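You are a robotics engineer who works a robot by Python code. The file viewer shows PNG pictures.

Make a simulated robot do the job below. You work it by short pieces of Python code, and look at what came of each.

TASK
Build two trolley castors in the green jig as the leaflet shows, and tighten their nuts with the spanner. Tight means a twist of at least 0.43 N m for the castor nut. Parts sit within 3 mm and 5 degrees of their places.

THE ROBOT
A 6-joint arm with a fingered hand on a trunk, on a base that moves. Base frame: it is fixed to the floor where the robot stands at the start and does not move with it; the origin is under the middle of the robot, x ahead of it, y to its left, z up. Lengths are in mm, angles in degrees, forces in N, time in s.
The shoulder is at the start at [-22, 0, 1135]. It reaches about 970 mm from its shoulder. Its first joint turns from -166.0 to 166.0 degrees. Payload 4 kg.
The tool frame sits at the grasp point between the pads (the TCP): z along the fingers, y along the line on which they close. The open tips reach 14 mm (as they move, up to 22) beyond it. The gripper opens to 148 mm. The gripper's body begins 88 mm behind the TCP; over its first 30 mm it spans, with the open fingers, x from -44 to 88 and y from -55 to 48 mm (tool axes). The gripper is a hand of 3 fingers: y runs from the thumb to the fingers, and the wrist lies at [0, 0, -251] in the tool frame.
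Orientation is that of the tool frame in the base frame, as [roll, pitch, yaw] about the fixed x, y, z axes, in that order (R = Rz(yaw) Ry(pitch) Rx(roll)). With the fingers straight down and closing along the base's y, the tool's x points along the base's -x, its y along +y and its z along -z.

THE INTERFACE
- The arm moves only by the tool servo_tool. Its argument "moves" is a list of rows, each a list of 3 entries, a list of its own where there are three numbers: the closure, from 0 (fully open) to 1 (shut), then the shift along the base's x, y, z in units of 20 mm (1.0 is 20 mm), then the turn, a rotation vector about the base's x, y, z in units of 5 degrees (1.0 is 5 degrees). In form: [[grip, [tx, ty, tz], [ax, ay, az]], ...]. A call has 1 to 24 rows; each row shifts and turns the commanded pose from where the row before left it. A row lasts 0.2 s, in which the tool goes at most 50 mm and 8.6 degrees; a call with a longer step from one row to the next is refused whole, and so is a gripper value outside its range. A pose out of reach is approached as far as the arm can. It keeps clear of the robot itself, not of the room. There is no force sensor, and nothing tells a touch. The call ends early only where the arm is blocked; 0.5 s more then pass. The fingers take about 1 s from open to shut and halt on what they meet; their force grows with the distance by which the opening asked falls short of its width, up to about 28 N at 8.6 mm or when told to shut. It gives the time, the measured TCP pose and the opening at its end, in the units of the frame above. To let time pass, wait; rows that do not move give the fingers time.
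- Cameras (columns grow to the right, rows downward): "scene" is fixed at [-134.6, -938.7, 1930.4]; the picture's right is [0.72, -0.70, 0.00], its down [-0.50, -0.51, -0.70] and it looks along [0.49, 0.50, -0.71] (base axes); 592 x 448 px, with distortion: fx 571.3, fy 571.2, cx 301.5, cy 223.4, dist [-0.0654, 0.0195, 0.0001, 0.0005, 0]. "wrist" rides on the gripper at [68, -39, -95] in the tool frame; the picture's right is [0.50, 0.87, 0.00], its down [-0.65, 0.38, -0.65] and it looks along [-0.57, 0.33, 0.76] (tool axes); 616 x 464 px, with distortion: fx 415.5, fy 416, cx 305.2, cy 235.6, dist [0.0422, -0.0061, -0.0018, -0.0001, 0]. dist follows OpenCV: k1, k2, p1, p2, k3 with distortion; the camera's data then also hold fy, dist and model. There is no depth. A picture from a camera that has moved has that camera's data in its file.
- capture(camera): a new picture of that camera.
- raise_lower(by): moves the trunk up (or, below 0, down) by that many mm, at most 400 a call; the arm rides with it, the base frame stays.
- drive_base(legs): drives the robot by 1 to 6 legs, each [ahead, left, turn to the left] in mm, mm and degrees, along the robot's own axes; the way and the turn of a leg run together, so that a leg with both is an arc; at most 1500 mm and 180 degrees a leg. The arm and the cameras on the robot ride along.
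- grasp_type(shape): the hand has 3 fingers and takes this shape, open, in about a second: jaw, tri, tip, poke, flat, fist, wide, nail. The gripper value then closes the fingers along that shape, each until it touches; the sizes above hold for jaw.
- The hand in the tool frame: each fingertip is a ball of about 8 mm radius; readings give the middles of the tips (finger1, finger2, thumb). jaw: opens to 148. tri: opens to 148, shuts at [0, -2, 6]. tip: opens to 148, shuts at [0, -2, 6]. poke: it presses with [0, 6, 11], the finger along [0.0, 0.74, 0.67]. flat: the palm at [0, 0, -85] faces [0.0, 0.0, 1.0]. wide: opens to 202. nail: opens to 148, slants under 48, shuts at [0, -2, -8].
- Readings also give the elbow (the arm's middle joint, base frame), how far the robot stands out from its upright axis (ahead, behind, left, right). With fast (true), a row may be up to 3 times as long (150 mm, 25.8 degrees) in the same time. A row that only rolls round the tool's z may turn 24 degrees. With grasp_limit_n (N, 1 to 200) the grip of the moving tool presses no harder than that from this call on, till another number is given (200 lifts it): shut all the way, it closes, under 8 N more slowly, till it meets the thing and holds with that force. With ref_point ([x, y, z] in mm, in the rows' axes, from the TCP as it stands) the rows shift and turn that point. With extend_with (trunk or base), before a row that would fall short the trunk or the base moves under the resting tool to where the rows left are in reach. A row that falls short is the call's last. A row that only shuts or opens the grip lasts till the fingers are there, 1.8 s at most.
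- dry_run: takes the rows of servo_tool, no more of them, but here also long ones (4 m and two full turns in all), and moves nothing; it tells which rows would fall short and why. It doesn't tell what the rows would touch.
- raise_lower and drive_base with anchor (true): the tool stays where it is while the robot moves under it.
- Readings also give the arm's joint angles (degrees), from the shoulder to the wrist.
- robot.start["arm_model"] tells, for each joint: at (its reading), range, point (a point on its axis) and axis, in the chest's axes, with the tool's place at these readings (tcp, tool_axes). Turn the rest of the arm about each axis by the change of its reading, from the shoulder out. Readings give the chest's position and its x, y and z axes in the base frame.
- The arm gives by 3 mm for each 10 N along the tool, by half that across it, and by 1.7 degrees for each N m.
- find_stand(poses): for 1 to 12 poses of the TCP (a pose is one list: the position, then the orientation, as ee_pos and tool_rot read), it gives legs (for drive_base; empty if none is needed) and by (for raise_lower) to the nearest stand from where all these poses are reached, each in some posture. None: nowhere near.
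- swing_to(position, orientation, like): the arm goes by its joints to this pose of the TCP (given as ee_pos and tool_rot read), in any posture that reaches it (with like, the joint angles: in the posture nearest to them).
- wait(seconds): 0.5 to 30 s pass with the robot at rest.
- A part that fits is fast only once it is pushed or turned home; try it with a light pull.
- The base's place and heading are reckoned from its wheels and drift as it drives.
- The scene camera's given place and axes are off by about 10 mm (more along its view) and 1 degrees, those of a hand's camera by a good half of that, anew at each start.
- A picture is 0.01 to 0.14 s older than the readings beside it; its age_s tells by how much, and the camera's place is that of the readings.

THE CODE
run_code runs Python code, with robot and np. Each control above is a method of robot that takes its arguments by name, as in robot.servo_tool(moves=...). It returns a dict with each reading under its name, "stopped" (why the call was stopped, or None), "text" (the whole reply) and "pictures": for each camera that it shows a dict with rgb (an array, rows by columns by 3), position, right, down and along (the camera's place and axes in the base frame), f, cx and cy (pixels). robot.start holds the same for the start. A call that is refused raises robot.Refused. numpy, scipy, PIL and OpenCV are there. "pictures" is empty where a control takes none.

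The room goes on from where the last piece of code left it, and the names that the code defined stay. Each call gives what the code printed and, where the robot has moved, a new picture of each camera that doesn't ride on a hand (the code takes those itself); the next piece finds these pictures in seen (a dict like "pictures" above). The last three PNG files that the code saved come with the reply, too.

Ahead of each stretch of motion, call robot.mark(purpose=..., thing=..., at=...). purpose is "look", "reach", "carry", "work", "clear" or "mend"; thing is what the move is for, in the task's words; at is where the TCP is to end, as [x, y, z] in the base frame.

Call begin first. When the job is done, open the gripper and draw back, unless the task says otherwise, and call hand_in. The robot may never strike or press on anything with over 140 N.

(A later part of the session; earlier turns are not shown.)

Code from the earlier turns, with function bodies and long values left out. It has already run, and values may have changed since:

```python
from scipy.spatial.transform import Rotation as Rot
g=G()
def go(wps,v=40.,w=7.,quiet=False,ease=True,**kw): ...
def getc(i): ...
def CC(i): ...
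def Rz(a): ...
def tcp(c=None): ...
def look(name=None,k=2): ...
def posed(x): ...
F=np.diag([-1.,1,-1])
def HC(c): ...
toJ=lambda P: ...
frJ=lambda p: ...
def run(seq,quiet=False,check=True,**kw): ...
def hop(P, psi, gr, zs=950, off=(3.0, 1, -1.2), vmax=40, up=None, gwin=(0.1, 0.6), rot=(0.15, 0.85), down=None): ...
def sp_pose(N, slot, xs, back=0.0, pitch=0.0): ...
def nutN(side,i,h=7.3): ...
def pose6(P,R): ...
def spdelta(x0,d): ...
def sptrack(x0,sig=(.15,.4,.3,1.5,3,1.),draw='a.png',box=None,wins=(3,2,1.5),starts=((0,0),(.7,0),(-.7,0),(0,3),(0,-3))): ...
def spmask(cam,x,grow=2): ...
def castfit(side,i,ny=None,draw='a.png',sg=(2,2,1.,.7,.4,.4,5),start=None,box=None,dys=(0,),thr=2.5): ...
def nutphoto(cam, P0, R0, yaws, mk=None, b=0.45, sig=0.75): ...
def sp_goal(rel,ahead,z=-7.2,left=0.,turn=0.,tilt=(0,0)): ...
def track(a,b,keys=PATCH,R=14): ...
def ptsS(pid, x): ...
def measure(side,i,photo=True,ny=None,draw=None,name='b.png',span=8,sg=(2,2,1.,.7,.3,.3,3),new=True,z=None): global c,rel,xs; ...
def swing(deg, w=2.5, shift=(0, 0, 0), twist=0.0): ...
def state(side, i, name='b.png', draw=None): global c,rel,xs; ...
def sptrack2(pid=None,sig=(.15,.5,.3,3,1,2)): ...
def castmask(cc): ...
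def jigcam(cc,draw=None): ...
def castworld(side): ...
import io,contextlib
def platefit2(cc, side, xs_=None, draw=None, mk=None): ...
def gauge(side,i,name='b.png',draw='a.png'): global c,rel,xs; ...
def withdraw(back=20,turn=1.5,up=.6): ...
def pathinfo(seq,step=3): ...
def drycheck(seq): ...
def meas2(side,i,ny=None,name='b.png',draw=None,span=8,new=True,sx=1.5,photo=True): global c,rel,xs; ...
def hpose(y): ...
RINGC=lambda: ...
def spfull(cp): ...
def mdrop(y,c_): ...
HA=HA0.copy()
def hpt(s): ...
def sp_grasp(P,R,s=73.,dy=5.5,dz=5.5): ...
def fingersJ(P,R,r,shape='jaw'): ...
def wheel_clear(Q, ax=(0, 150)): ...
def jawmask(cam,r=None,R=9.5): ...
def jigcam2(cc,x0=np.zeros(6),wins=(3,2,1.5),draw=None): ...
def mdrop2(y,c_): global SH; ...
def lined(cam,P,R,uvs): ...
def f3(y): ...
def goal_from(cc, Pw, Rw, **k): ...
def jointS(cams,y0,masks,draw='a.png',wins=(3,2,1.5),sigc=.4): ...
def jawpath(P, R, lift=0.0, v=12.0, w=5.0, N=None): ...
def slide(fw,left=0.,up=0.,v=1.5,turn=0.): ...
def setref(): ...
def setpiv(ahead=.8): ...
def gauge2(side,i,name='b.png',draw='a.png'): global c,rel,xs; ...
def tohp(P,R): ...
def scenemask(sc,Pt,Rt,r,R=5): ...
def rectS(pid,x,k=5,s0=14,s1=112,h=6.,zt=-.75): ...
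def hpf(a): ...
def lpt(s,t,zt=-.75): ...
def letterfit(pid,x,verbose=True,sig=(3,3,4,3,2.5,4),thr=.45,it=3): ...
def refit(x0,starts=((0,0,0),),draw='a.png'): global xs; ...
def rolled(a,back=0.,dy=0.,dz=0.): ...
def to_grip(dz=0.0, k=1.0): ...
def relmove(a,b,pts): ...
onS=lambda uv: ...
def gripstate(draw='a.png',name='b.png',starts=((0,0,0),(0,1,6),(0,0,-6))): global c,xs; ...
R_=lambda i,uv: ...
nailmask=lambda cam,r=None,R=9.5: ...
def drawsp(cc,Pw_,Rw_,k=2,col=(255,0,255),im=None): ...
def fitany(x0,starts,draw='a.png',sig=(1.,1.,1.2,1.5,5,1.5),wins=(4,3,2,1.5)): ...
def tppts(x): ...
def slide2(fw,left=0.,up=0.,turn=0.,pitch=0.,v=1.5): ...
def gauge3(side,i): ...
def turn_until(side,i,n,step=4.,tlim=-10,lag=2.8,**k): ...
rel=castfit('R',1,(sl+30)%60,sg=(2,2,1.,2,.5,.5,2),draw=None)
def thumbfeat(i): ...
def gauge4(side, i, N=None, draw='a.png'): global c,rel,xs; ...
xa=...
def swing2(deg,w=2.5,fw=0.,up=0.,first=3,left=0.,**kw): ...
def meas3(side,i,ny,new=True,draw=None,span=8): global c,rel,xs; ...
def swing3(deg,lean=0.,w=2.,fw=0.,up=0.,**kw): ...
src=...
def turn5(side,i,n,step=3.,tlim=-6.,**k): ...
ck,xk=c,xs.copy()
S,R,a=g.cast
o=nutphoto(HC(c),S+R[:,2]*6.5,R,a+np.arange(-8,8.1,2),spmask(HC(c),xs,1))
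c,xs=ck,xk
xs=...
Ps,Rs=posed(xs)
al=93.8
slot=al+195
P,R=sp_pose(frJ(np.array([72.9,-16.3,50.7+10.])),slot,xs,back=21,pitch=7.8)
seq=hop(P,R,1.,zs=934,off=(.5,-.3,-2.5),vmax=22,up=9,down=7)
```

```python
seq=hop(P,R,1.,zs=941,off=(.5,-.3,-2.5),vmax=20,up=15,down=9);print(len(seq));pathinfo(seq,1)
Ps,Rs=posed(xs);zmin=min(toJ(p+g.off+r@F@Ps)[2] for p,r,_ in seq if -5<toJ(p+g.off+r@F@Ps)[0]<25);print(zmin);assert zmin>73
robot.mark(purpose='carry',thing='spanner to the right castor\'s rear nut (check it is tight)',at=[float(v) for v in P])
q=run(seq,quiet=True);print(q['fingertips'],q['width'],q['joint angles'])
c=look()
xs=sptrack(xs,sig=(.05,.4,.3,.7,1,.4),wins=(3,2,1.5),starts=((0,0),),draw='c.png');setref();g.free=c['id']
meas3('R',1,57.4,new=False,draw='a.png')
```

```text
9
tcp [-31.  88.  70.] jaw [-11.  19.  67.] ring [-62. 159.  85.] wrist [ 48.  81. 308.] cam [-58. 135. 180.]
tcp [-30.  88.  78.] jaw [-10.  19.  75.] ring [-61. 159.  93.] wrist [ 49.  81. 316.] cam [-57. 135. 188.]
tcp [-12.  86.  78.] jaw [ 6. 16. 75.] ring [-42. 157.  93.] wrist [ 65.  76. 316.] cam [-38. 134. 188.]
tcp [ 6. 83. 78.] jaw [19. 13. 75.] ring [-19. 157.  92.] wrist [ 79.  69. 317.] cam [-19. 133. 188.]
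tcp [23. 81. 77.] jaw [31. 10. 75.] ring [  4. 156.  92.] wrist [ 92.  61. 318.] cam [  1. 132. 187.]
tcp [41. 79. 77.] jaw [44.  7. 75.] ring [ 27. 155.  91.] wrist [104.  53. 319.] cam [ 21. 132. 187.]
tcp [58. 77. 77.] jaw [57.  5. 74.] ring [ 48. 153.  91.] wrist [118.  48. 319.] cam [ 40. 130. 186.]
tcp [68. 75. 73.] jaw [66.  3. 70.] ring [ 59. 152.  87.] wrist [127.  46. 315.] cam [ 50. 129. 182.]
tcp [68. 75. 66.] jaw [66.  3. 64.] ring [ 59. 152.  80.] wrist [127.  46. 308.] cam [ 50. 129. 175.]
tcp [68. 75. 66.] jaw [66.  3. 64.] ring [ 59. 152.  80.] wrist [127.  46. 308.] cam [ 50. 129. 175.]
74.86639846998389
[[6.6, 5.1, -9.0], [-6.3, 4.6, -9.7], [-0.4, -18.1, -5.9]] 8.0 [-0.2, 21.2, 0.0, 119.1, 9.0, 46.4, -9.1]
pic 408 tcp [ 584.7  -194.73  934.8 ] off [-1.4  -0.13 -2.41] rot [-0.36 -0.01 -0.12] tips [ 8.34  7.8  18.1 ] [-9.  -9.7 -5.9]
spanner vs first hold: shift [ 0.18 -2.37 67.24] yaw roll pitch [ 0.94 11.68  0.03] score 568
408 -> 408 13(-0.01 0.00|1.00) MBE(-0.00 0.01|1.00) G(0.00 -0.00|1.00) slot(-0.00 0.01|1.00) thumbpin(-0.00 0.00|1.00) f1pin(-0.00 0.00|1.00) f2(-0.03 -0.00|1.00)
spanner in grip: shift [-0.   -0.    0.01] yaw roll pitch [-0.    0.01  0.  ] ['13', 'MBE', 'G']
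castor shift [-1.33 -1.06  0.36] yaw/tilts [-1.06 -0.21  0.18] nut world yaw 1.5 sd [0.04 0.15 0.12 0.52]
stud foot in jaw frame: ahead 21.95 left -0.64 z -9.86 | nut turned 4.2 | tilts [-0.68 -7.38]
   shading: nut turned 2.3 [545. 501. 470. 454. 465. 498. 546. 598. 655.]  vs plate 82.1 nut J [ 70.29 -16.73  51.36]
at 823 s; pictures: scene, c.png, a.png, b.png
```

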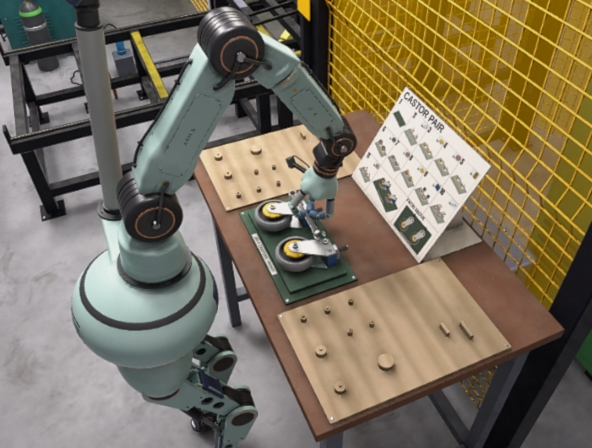

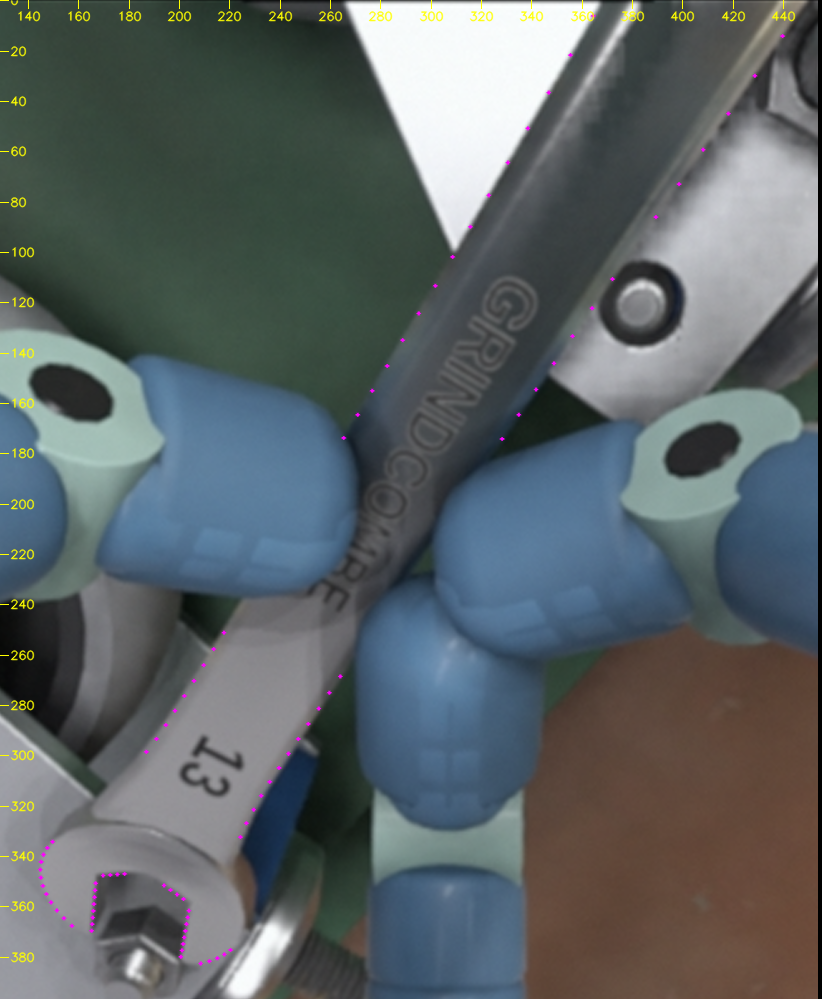

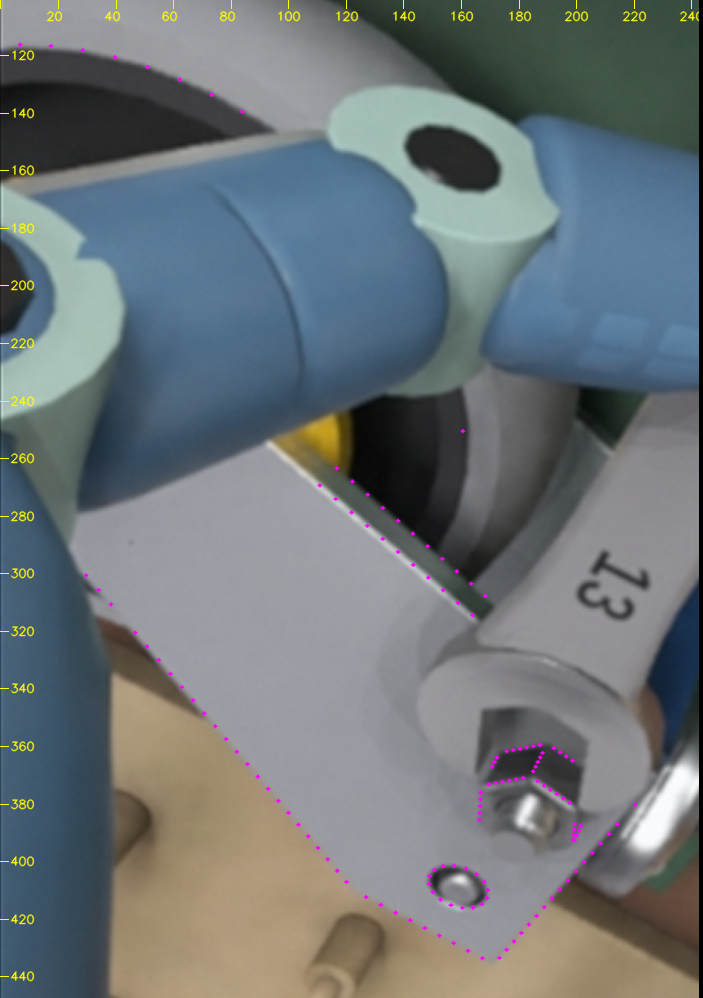

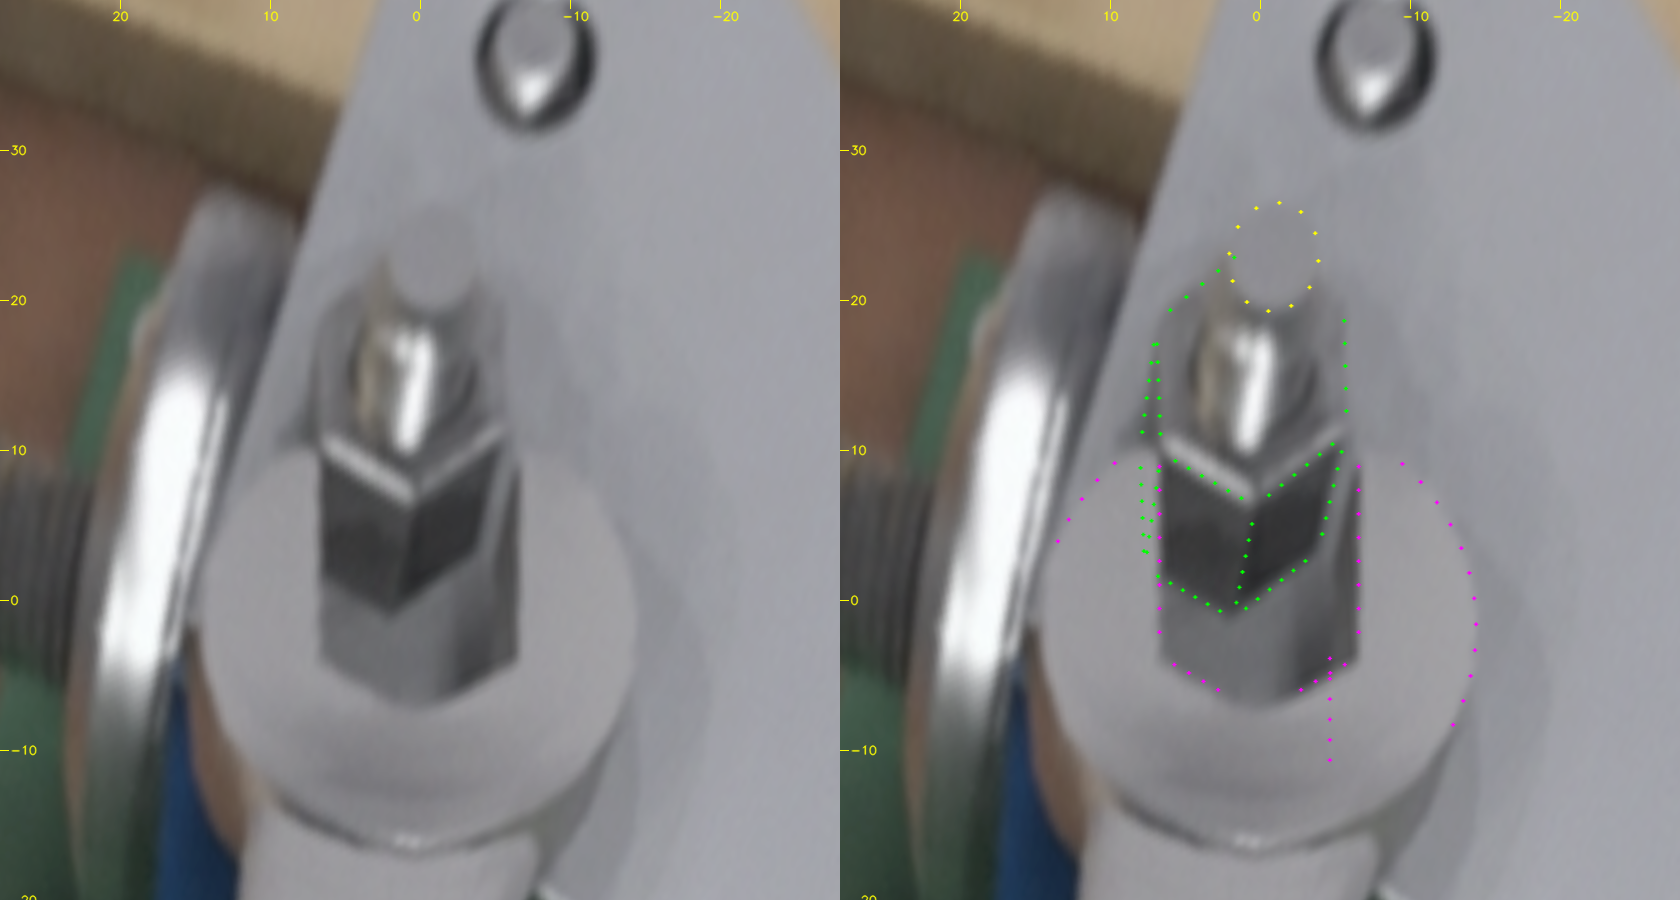

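```python
P,R=sp_goal(rel,15.3,-5.8,left=0,turn=rel[3]-g.turn2,tilt=(0,-8))
robot.mark(purpose='work',thing='spanner onto the right castor\'s rear nut',at=[float(v) for v in P])
go([(P,R,g.grip)],v=3.5,w=1.5,quiet=True)
meas3('R',1,59.5)
```

```text
pic 409 tcp [ 580.49 -198.92  930.76] off [-1.51  0.71 -2.16] rot [-0.22  0.06 -0.26] tips [ 8.34  7.16 18.1 ] [ -9.  -10.   -5.9]
408 -> 409 13(1.75 0.51|0.93) MBE(0.32 0.09|0.96) G(-1.27 -0.98|0.94) slot(2.39 0.80|0.90) thumbpin(-0.05 0.00|0.99) f1pin(0.05 -0.45|0.96) f2(0.24 -0.04|0.98)
spanner in grip: shift [-0.12 -0.03  0.13] yaw roll pitch [0.75 0.06 0.22] ['13', 'MBE', 'G']
castor shift [-0.89 -0.36 -0.14] yaw/tilts [-1.12 -0.29  0.18] nut world yaw 3.2 sd [0.04 0.14 0.11 0.51]
stud foot in jaw frame: ahead 15.72 left -0.17 z -6.07 | nut turned 3.0 | tilts [-0.19 -8.4 ]
   shading: nut turned -0.8 [542. 502. 483. 492. 533. 588. 650. 715. 775.]  vs plate 82.0 nut J [ 70.74 -16.04  50.86]
at 824 s; pictures: scene, b.png
```

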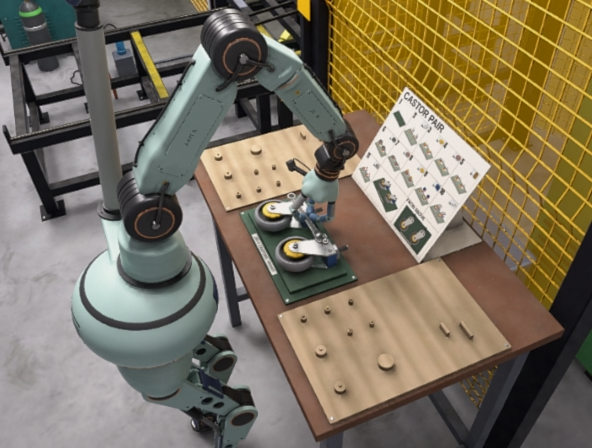

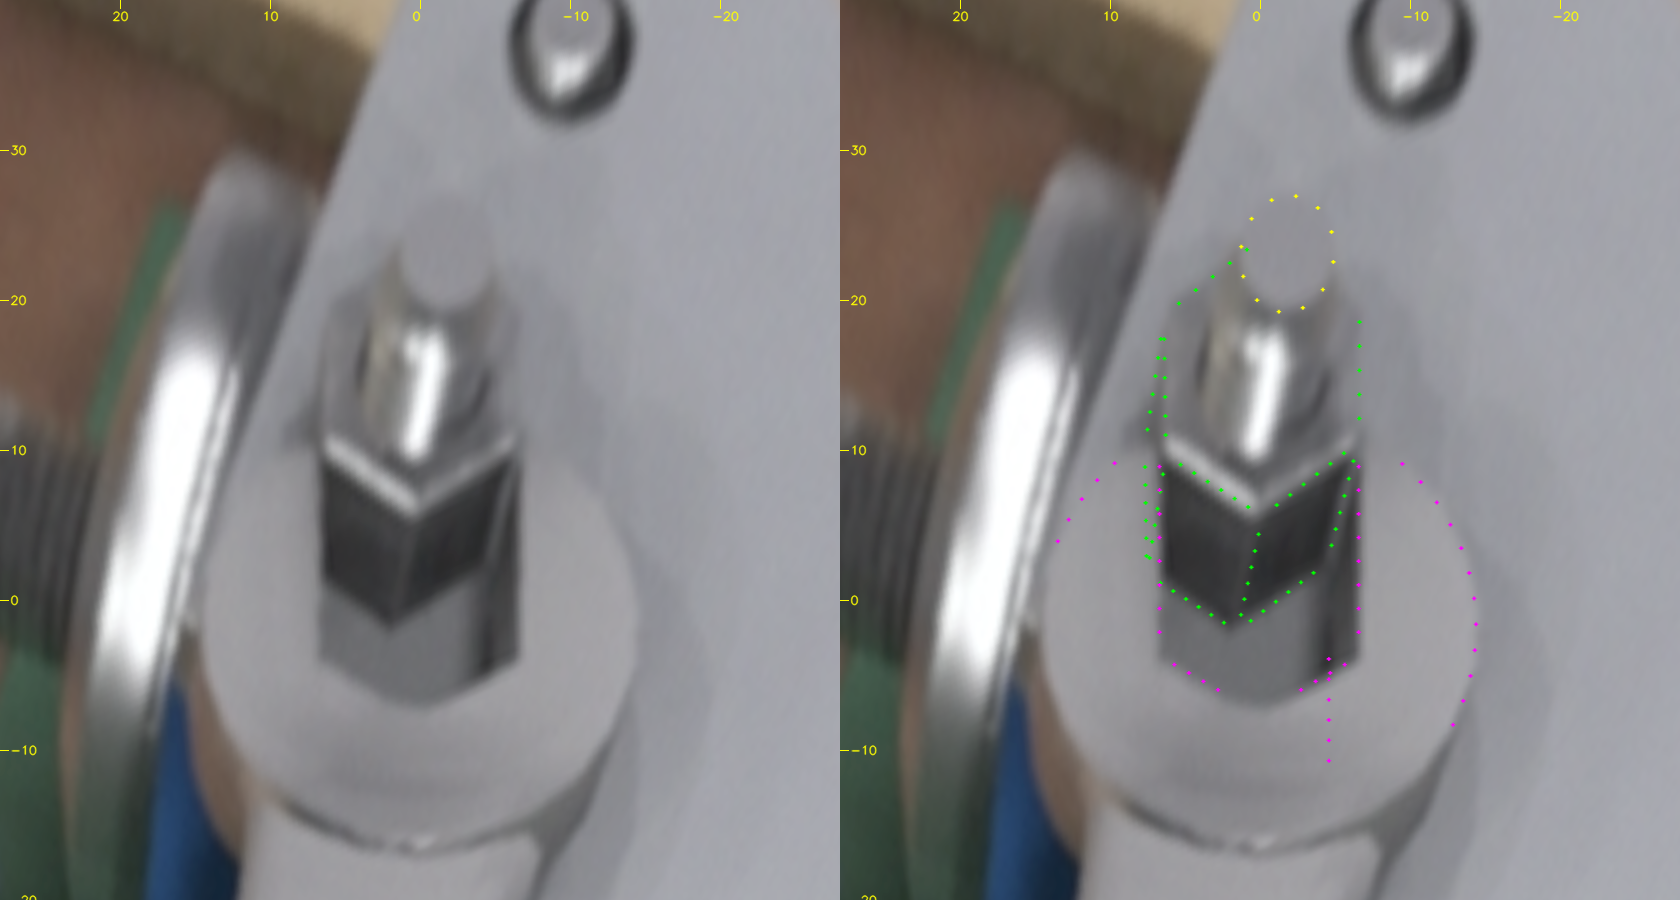

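```python
slide2(7.,left=.7,up=0.)
meas3('R',1,59.5)
ok=rel[0]<10.3 and abs(g.turn2)<2.5 and abs(g.dsp[3])<1.8
print('ok',ok)
if ok:
    slide2(rel[0]-2.6,left=g.dsp[3]*.9,up=0.)
    meas3('R',1,59.5)
Nw=frJ(np.array([72.6,-16.6,50.7]))
for i in range(408,c['id']+1):
    ck=c;c=CC(i);cc=getc(i)
    with contextlib.redirect_stdout(io.StringIO()): castfit('R',1,59.5,sg=(2,2,.7,1.,.08,.08,3),draw=None)
    S=g.cast[0];Rc_=cc['cmdR']@F;az=np.arctan2(Rc_[1,0],Rc_[0,0]);l=np.array([-np.sin(az),np.cos(az),0]);f_=np.array([np.cos(az),np.sin(az),0]);e=Nw-cc['R']@F@S-cc['cmdP'];print(i,'lag %.2f fwd %.2f up %.2f'%(-e@l,e@f_,e[2]),'read %.1f'%(-(.5*(cc['P']+tcp(cc)[0])-cc['cmdP'])@l));c=ck
```

```text
pic 410 tcp [ 582.21 -205.34  930.72] off [-0.54  1.21 -2.2 ] rot [-0.07  0.1  -0.25] tips [ 8.34  7.16 18.1 ] [ -9.  -10.   -5.9]
408 -> 410 13(1.69 0.87|0.97) MBE(0.37 0.13|0.95) G(-1.21 -1.19|0.92) slot(2.31 1.57|0.91) thumbpin(-0.05 0.01|0.98) f1pin(0.08 -0.42|0.96) f2(0.25 -0.05|0.98)
spanner in grip: shift [-0.12 -0.02  0.12] yaw roll pitch [0.78 0.06 0.01] ['13', 'MBE', 'G']
castor shift [0.71 0.33 0.64] yaw/tilts [-0.8  -0.15  0.11] nut world yaw 54.9 sd [0.07 0.17 0.14 0.79]
stud foot in jaw frame: ahead 9.16 left -0.20 z -6.30 | nut turned -5.3 | tilts [ 0.03 -8.25]
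   shading: nut turned -0.9 [965. 889. 801. 733. 665. 620. 599. 608. 644.]  vs plate 81.6 nut J [ 72.33 -15.34  51.64]
ok True
pic 411 tcp [ 582.99 -213.6   930.89] off [-0.51 -0.56 -2.02] rot [-0.04  0.03 -0.22] tips [ 8.34  7.16 18.1 ] [ -9.  -10.   -5.9]
408 -> 411 13(-0.17 -0.21|0.98) MBE(-0.47 -0.26|0.93) G(-0.55 -0.43|0.88) slot(-1.01 0.49|0.70) thumbpin(-0.18 -0.10|0.96) f1pin(-0.10 -0.23|0.99) f2(-0.09 0.16|0.99)
spanner in grip: shift [-0.05 -0.14  0.07] yaw roll pitch [0.06 0.05 0.09] ['13', 'MBE', 'G']
castor shift [ 1.11 -1.88 -0.12] yaw/tilts [-1.2  -0.06  0.09] nut world yaw 0.2 sd [0.07 0.15 0.12 2.3 ]
stud foot in jaw frame: ahead 3.50 left -0.36 z -7.88 | nut turned 0.7 | tilts [ 0.1  -8.28]
   shading: nut turned -4.1 [228. 219. 219. 225. 233. 232. 259. 276. 286.]  vs plate 78.1 nut J [ 72.73 -17.55  50.88]
408 lag -0.96 fwd 0.54 up -3.15 read 1.6
409 lag -0.23 fwd 0.45 up -2.23 read 1.2
410 lag 0.68 fwd 0.10 up -3.14 read 1.5
411 lag 0.27 fwd -0.31 up -2.49 read 0.6
at 827 s; pictures: scene, b.png
```

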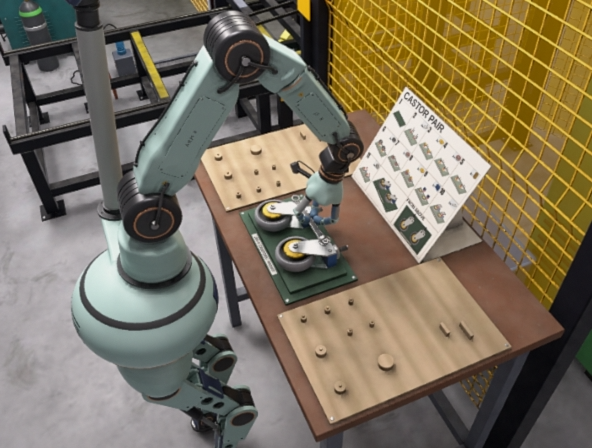

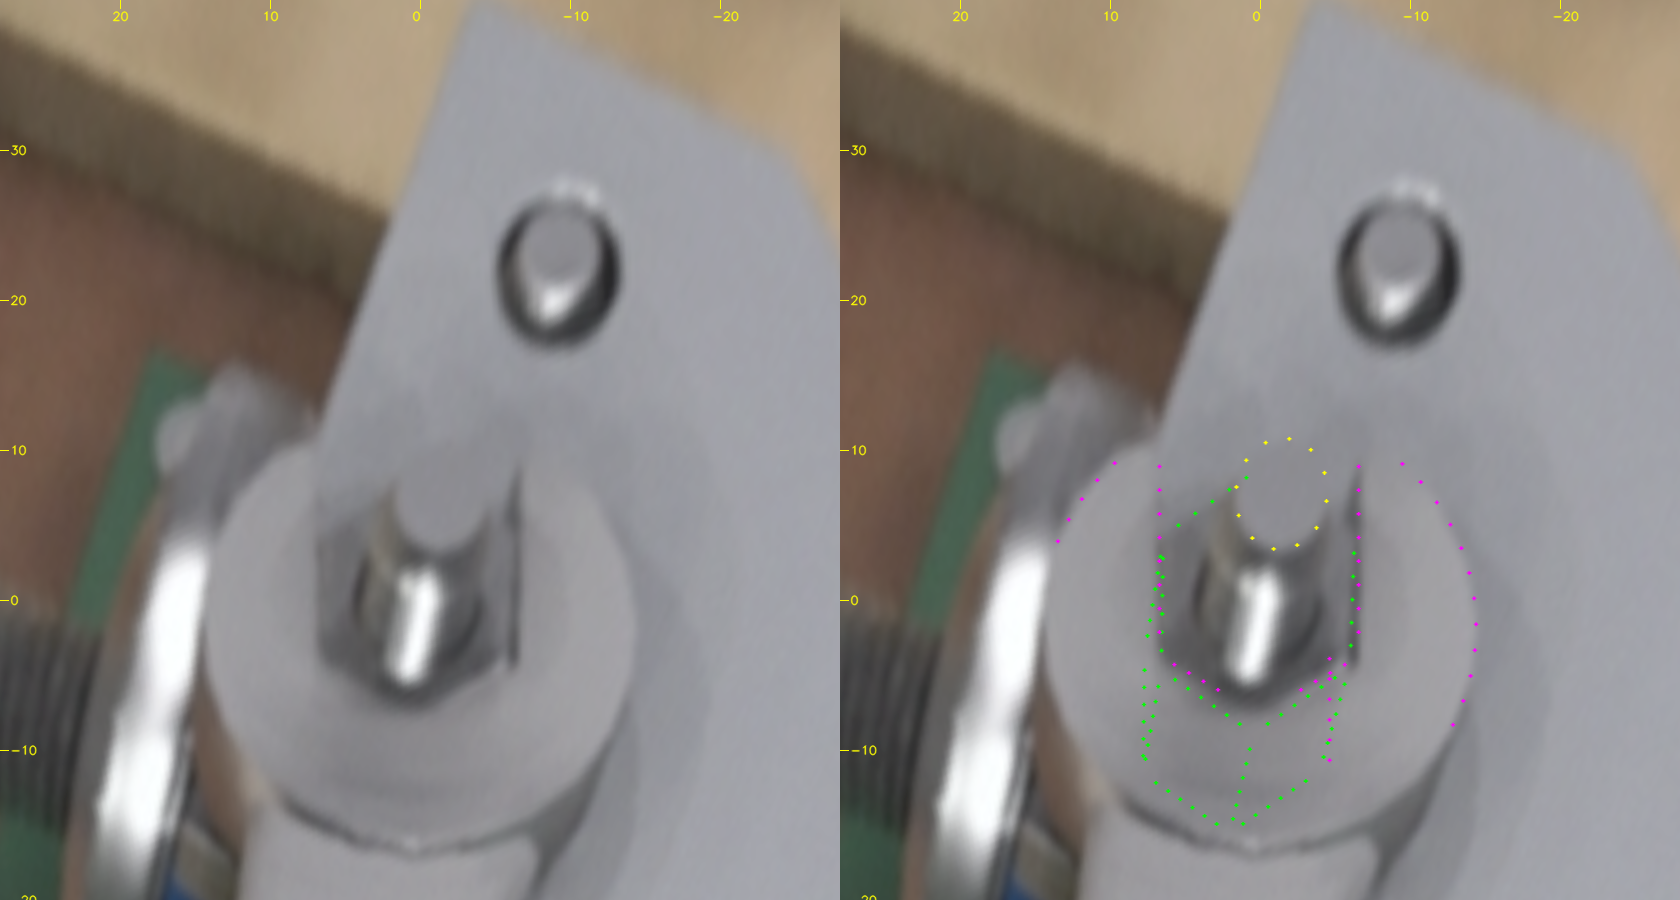

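```python
exec(src.replace("(t['thumbpin'][0]+1.4)","t['thumbpin'][0]"))
setref();setpiv(1.5)
robot.mark(purpose='work',thing='tighten the right castor\'s rear nut',at=[float(v) for v in g.piv+Rz(-10)@(g.P-g.piv)])
gauge5('R',1)
turn5('R',1,4,tlim=-4.5,up=-.4,fw=-.3)
```

```text
412 sw 0 az 290.9 lag nut 0.3 read 0.6 | thumb -0.2 -0.1 | grip shift -0.88 -0.00 0.85 yaw 0.11 roll -0.1 pitch 0.2 | nut in jaw 4.6 -0.7 -8.5 | castor yaw -1.5 fwd -0.5 bend -3.1 ['13', 'G'] f1 [-0.1 -0.2] f2 [-0.1  0.2]
413 sw 3 az 288.7 lag nut 0.9 read 2.4 | thumb -0.3 -0.1 | grip shift -0.84 -0.06 0.63 yaw 0.48 roll -0.2 pitch -0.3 | nut in jaw 3.1 -0.6 -7.9 | castor yaw -1.1 fwd 1.0 bend -3.1 ['13', 'G'] f1 [ 0.1 -0.6] f2 [-0.1  0.1]
414 sw 6 az 287.5 lag nut 2.1 read 2.7 | thumb -3.8 -2.3 | grip shift -1.11 -1.10 0.38 yaw 2.48 roll -1.1 pitch -1.0 | nut in jaw 2.9 -0.6 -7.8 | castor yaw -1.0 fwd 1.5 bend -3.0 ['13', 'G'] f1 [-2.  -2.9] f2 [-1.7 -1. ]
stop
at 828 s; pictures: scene, a.png, b.png
```

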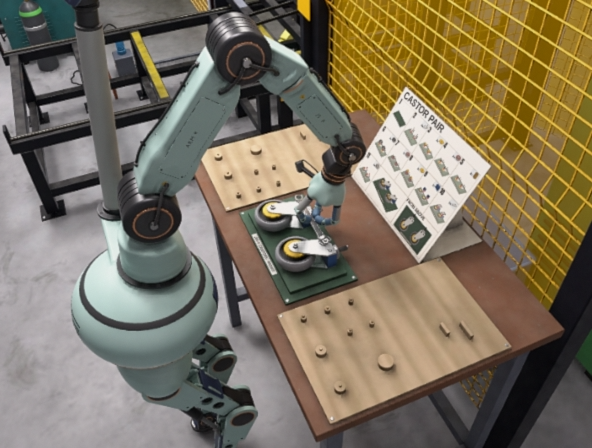

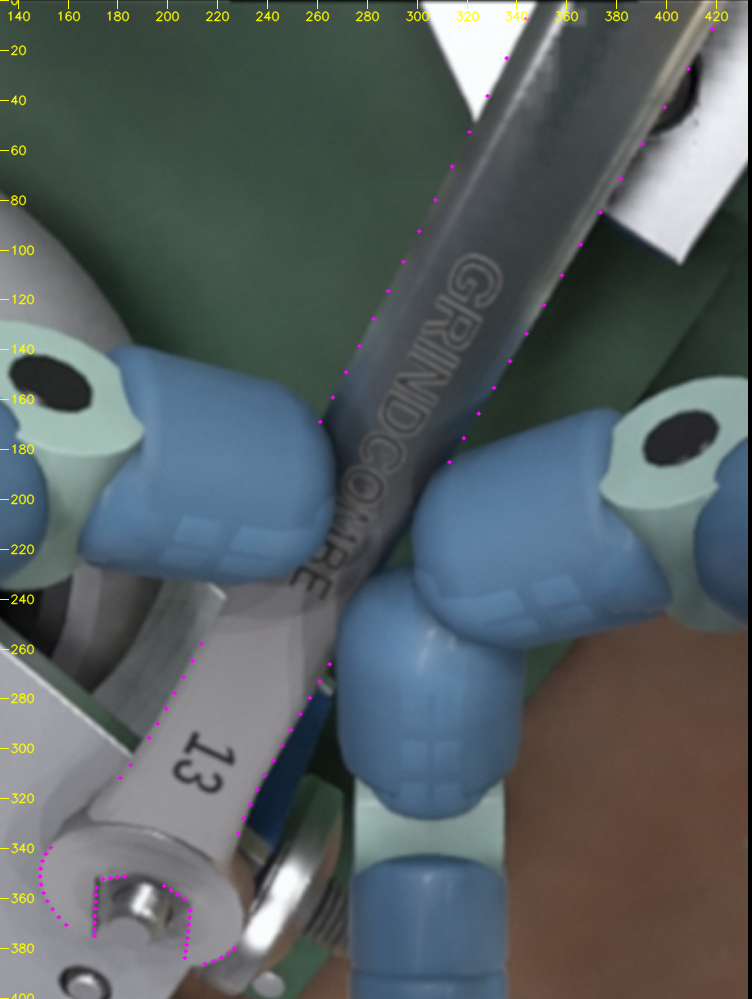

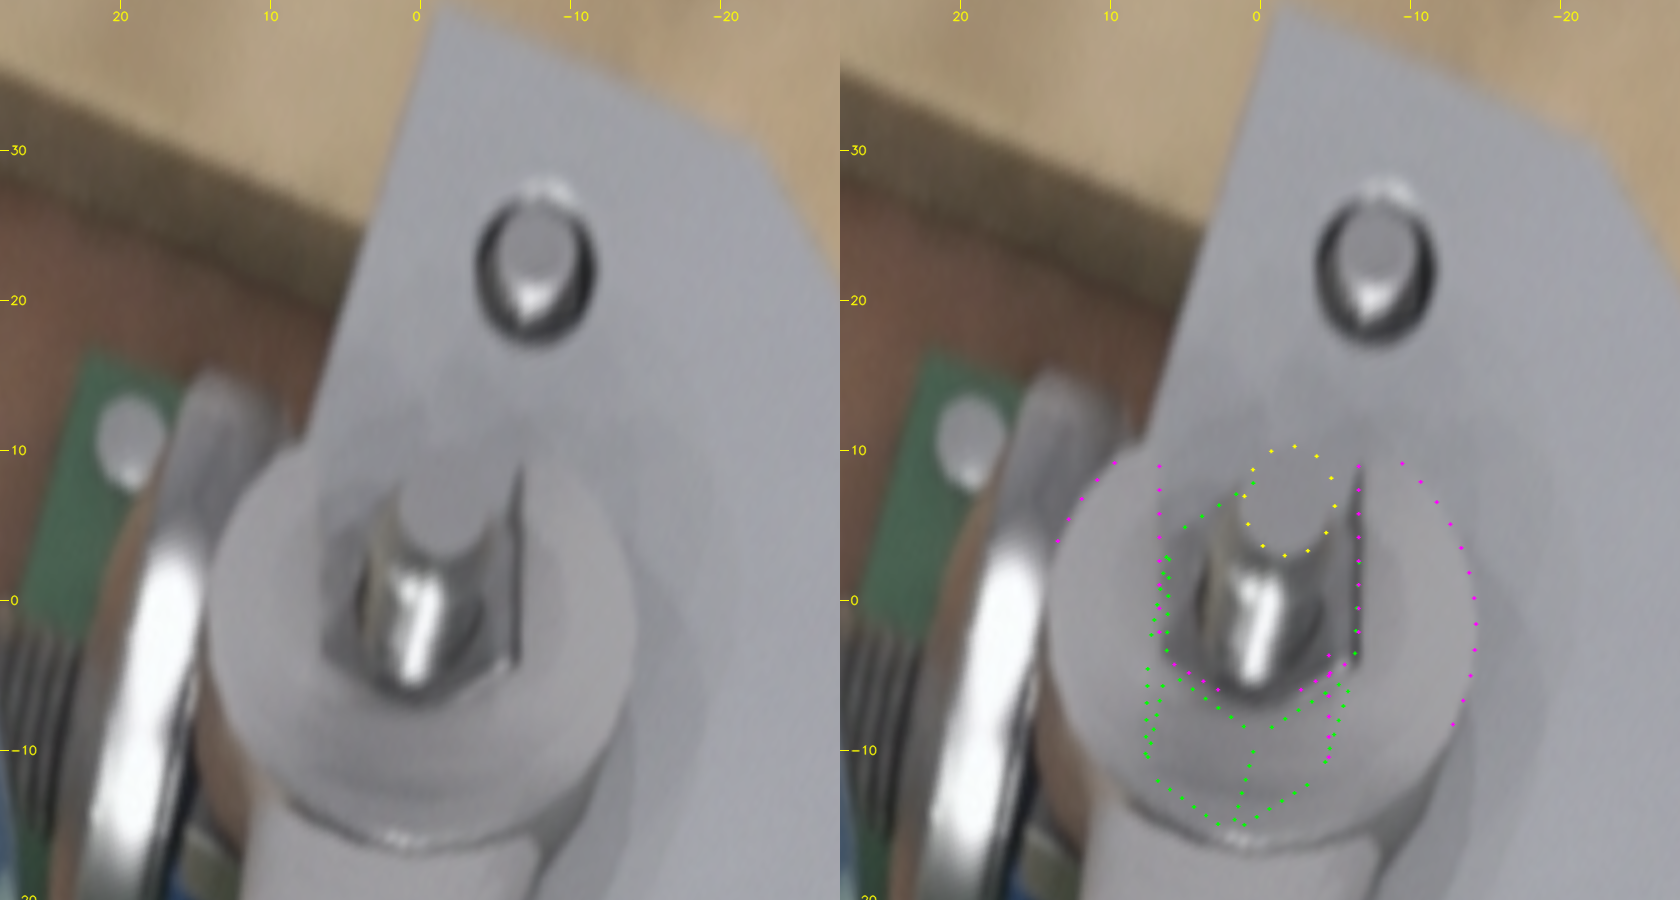

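```python
swing3(2.5)
gauge5('R',1);print(g.last['fingertips'],g.last['width'])
```

```text
415 sw 8 az 286.1 lag nut 2.6 read 3.6 | thumb -7.3 -3.9 | grip shift -1.23 -2.08 0.24 yaw 3.58 roll -0.8 pitch -1.1 | nut in jaw 2.5 -0.4 -7.4 | castor yaw -2.0 fwd 2.2 bend -2.8 ['13', 'G'] f1 [-4.2 -4. ] f2 [-3.7 -2. ]
[[7.2, 3.5, -9.7], [-5.4, 2.6, -9.2], [-0.5, -20.0, -5.4]] 8.0
at 829 s; pictures: scene, a.png, b.png
```

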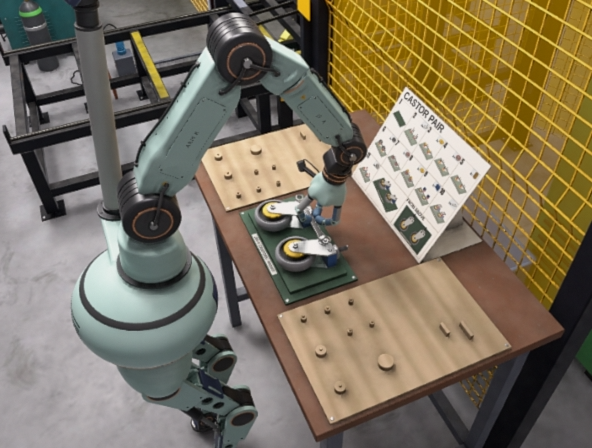

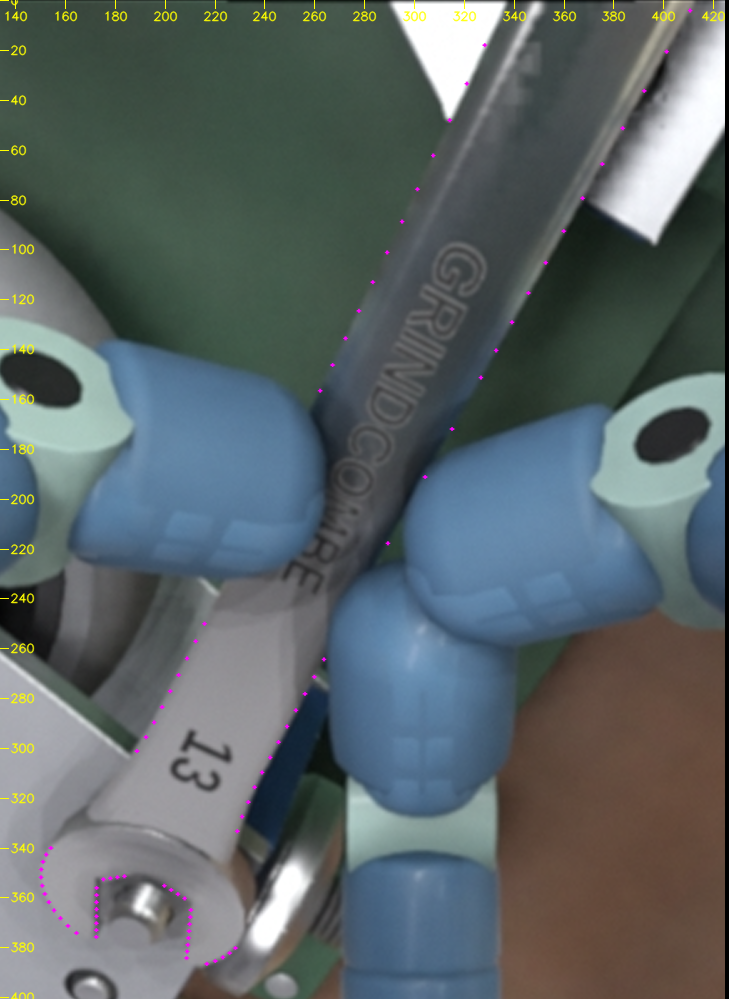

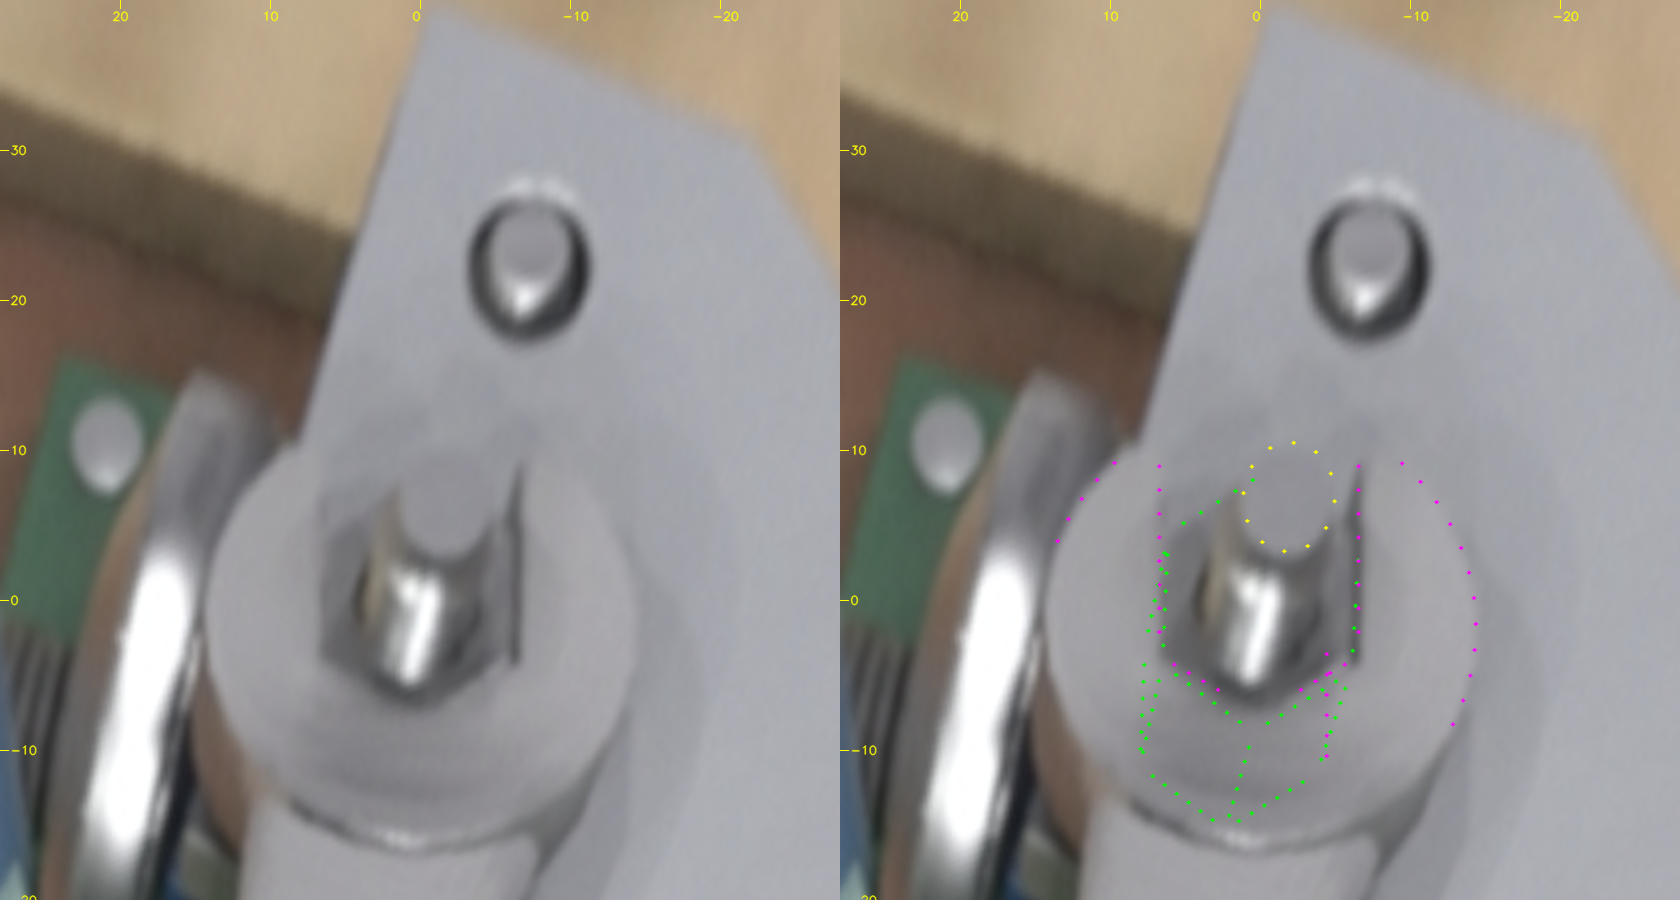

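```python
def unload_off(turn,back=20,up=.8,x=None):
    Ps,Rs=posed(g.ref[1] if x is None else x);W=[]
    for a in (.33,.66): Q=Rz(turn*a);W.append((g.piv+Q@(g.P-g.piv),Q@g.R,1.))
    Q=Rz(turn);P1=g.piv+Q@(g.P-g.piv);R1=Q@g.R;d=(R1@F@Rs)[:,0].copy();d[2]=0;d/=np.linalg.norm(d)
    robot.mark(purpose='clear',thing='spanner off the nut',at=[float(v) for v in P1-back*d])
    return go(W+[(P1-.8*d+[0,0,up*.5],R1,1.),(P1-back*d+[0,0,up+.5],R1,1.)],v=3.5,w=2.,quiet=True)
unload_off(7.8)
gauge5('R',1);print(g.last['fingertips'],g.last['width'])
meas3('R',1,58.,new=False)
```

```text
416 sw 8 az 290.5 lag nut -0.2 read 0.9 | thumb -1.0 -0.7 | grip shift -0.87 -0.23 0.03 yaw 0.48 roll -2.1 pitch 0.0 | nut in jaw 23.1 -0.9 -5.1 | castor yaw -1.0 fwd 1.0 bend -3.2 ['13', 'G'] f1 [-0.1 -0.9] f2 [-0.1 -0.2]
[[7.2, 4.5, -9.4], [-4.9, 5.4, -9.8], [0.2, -19.1, -6.1]] 7.9
411 -> 416 13(1.22 -0.81|0.96) MBE(0.23 -1.10|0.95) G(-1.20 -1.57|0.88) slot(-4.35 -1.14|0.65) thumbpin(-0.32 -0.28|0.95) f1pin(-0.04 -0.63|0.97) f2(-0.04 -0.45|0.96)
spanner in grip: shift [-0.08 -0.15 -0.32] yaw roll pitch [ 0.5  -0.06  0.18] ['13', 'MBE', 'G']
castor shift [-0.2   0.01  0.56] yaw/tilts [-1.03 -0.2   0.26] nut world yaw 2.6 sd [0.03 0.14 0.11 0.56]
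stud foot in jaw frame: ahead 22.32 left -0.90 z -4.81 | nut turned 3.6 | tilts [-0.4 -8.5]
   shading: nut turned 1.8 [509. 469. 432. 413. 417. 459. 492. 532. 585.]  vs plate 83.4 nut J [ 71.42 -15.67  51.56]
at 831 s; pictures: scene, a.png, b.png
```

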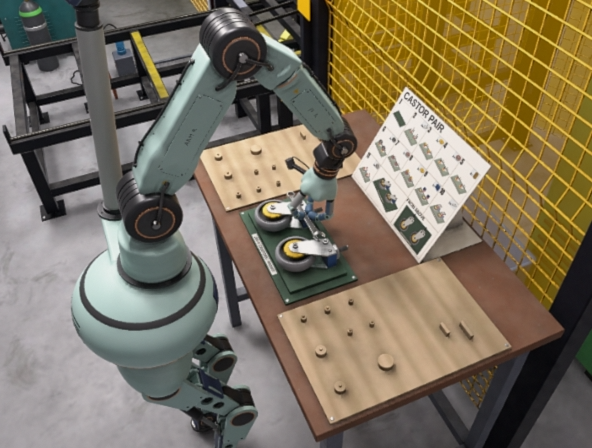

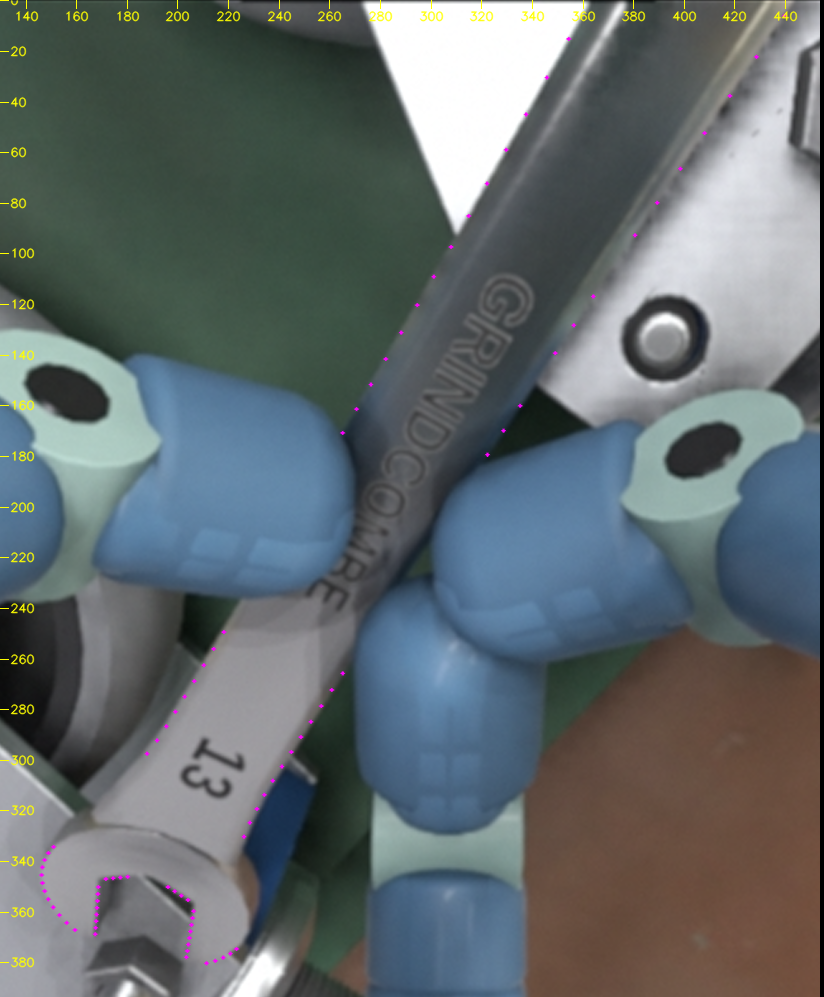

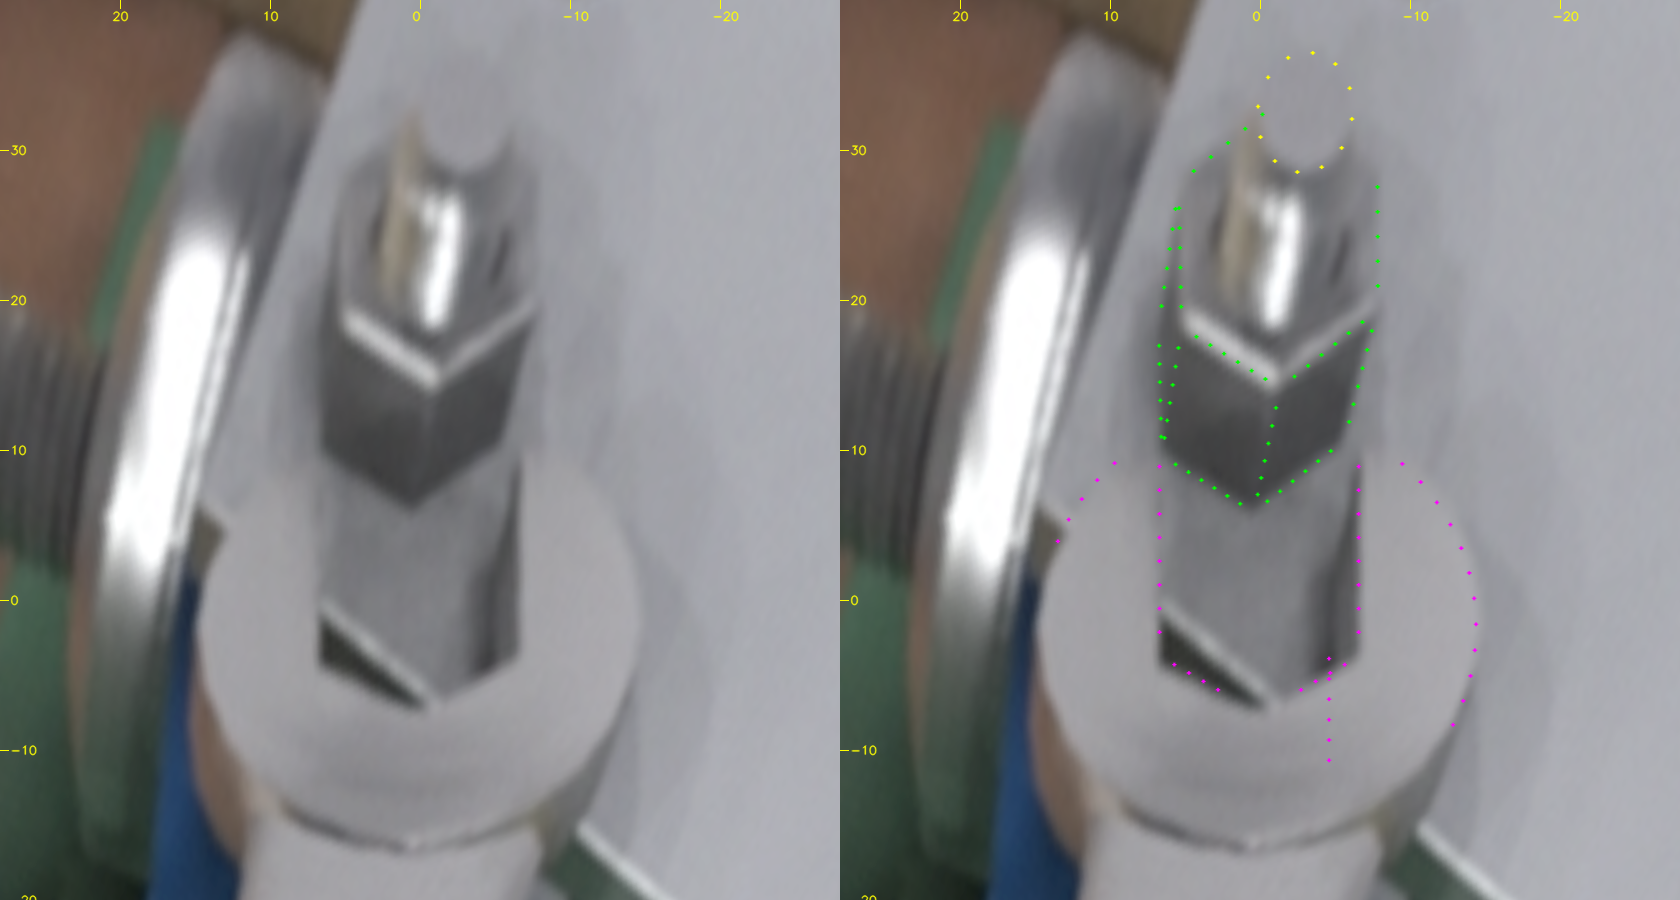

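```python
ck,xk=c,xs.copy()
with contextlib.redirect_stdout(io.StringIO()): xk=sptrack(pose6(*spdelta(g.ref[1],[-.08,-.15,-.32,.5,-1,.18])),sig=(.05,.4,.3,.5,1.5,.4),wins=(2,1.5),starts=((0,0),),draw=None)
c=CC(369);xs=pose6(*spdelta(xk,[0.8,1.8,1.5,-1.4,4,0]))
castfit('L',1,10.,sg=(2,2,.7,1.,.08,.08,5),draw='a.png',dys=(0,10,20,30,40,50));print(castworld('L'))
c=CC(328);xs=xa;castfit('L',1,10.,sg=(3,3,.7,1.,.08,.08,5),draw='b.png',dys=(0,10,20,30,40,50));print(castworld('L'))
c,xs=ck,xk
Ps,Rs=posed(xs);print('handle',Ps+Rs@hpt(74),'jaw',Ps,np.degrees(Rot.from_matrix(Rs@HA).as_rotvec())[[2,0,1]])
```

```text
castor shift [ 1.18 -1.96  0.55] yaw/tilts [-0.02 -0.01  0.09] nut world yaw 14.3 sd [0.04 0.02 0.11 0.35]
stud foot in jaw frame: ahead -108.97 left 70.45 z -26.51 | nut turned 8.4 | tilts [ 1.91 -8.69]
(array([ 72.98, 132.62,  51.05]), array([[ 1., -0.,  0.],
       [ 0.,  1.,  0.],
       [-0., -0.,  1.]]))
castor shift [ 1.01 -0.55 -0.34] yaw/tilts [-1.41 -0.09 -0.05] nut world yaw 17.5 sd [0.52 0.22 0.28 2.13]
stud foot in jaw frame: ahead 26.24 left -0.08 z -17.88 | nut turned 6.1 | tilts [7.2  3.57]
(array([ 72.79, 134.03,  50.16]), array([[ 1.  ,  0.02, -0.  ],
       [-0.02,  1.  ,  0.  ],
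       [ 0.  , -0.  ,  1.  ]]))
handle [-3.75 -8.71  1.73] jaw [71.35 -4.86  4.93] [1.57 8.92 0.15]
at 831 s; pictures: a.png, b.png
```

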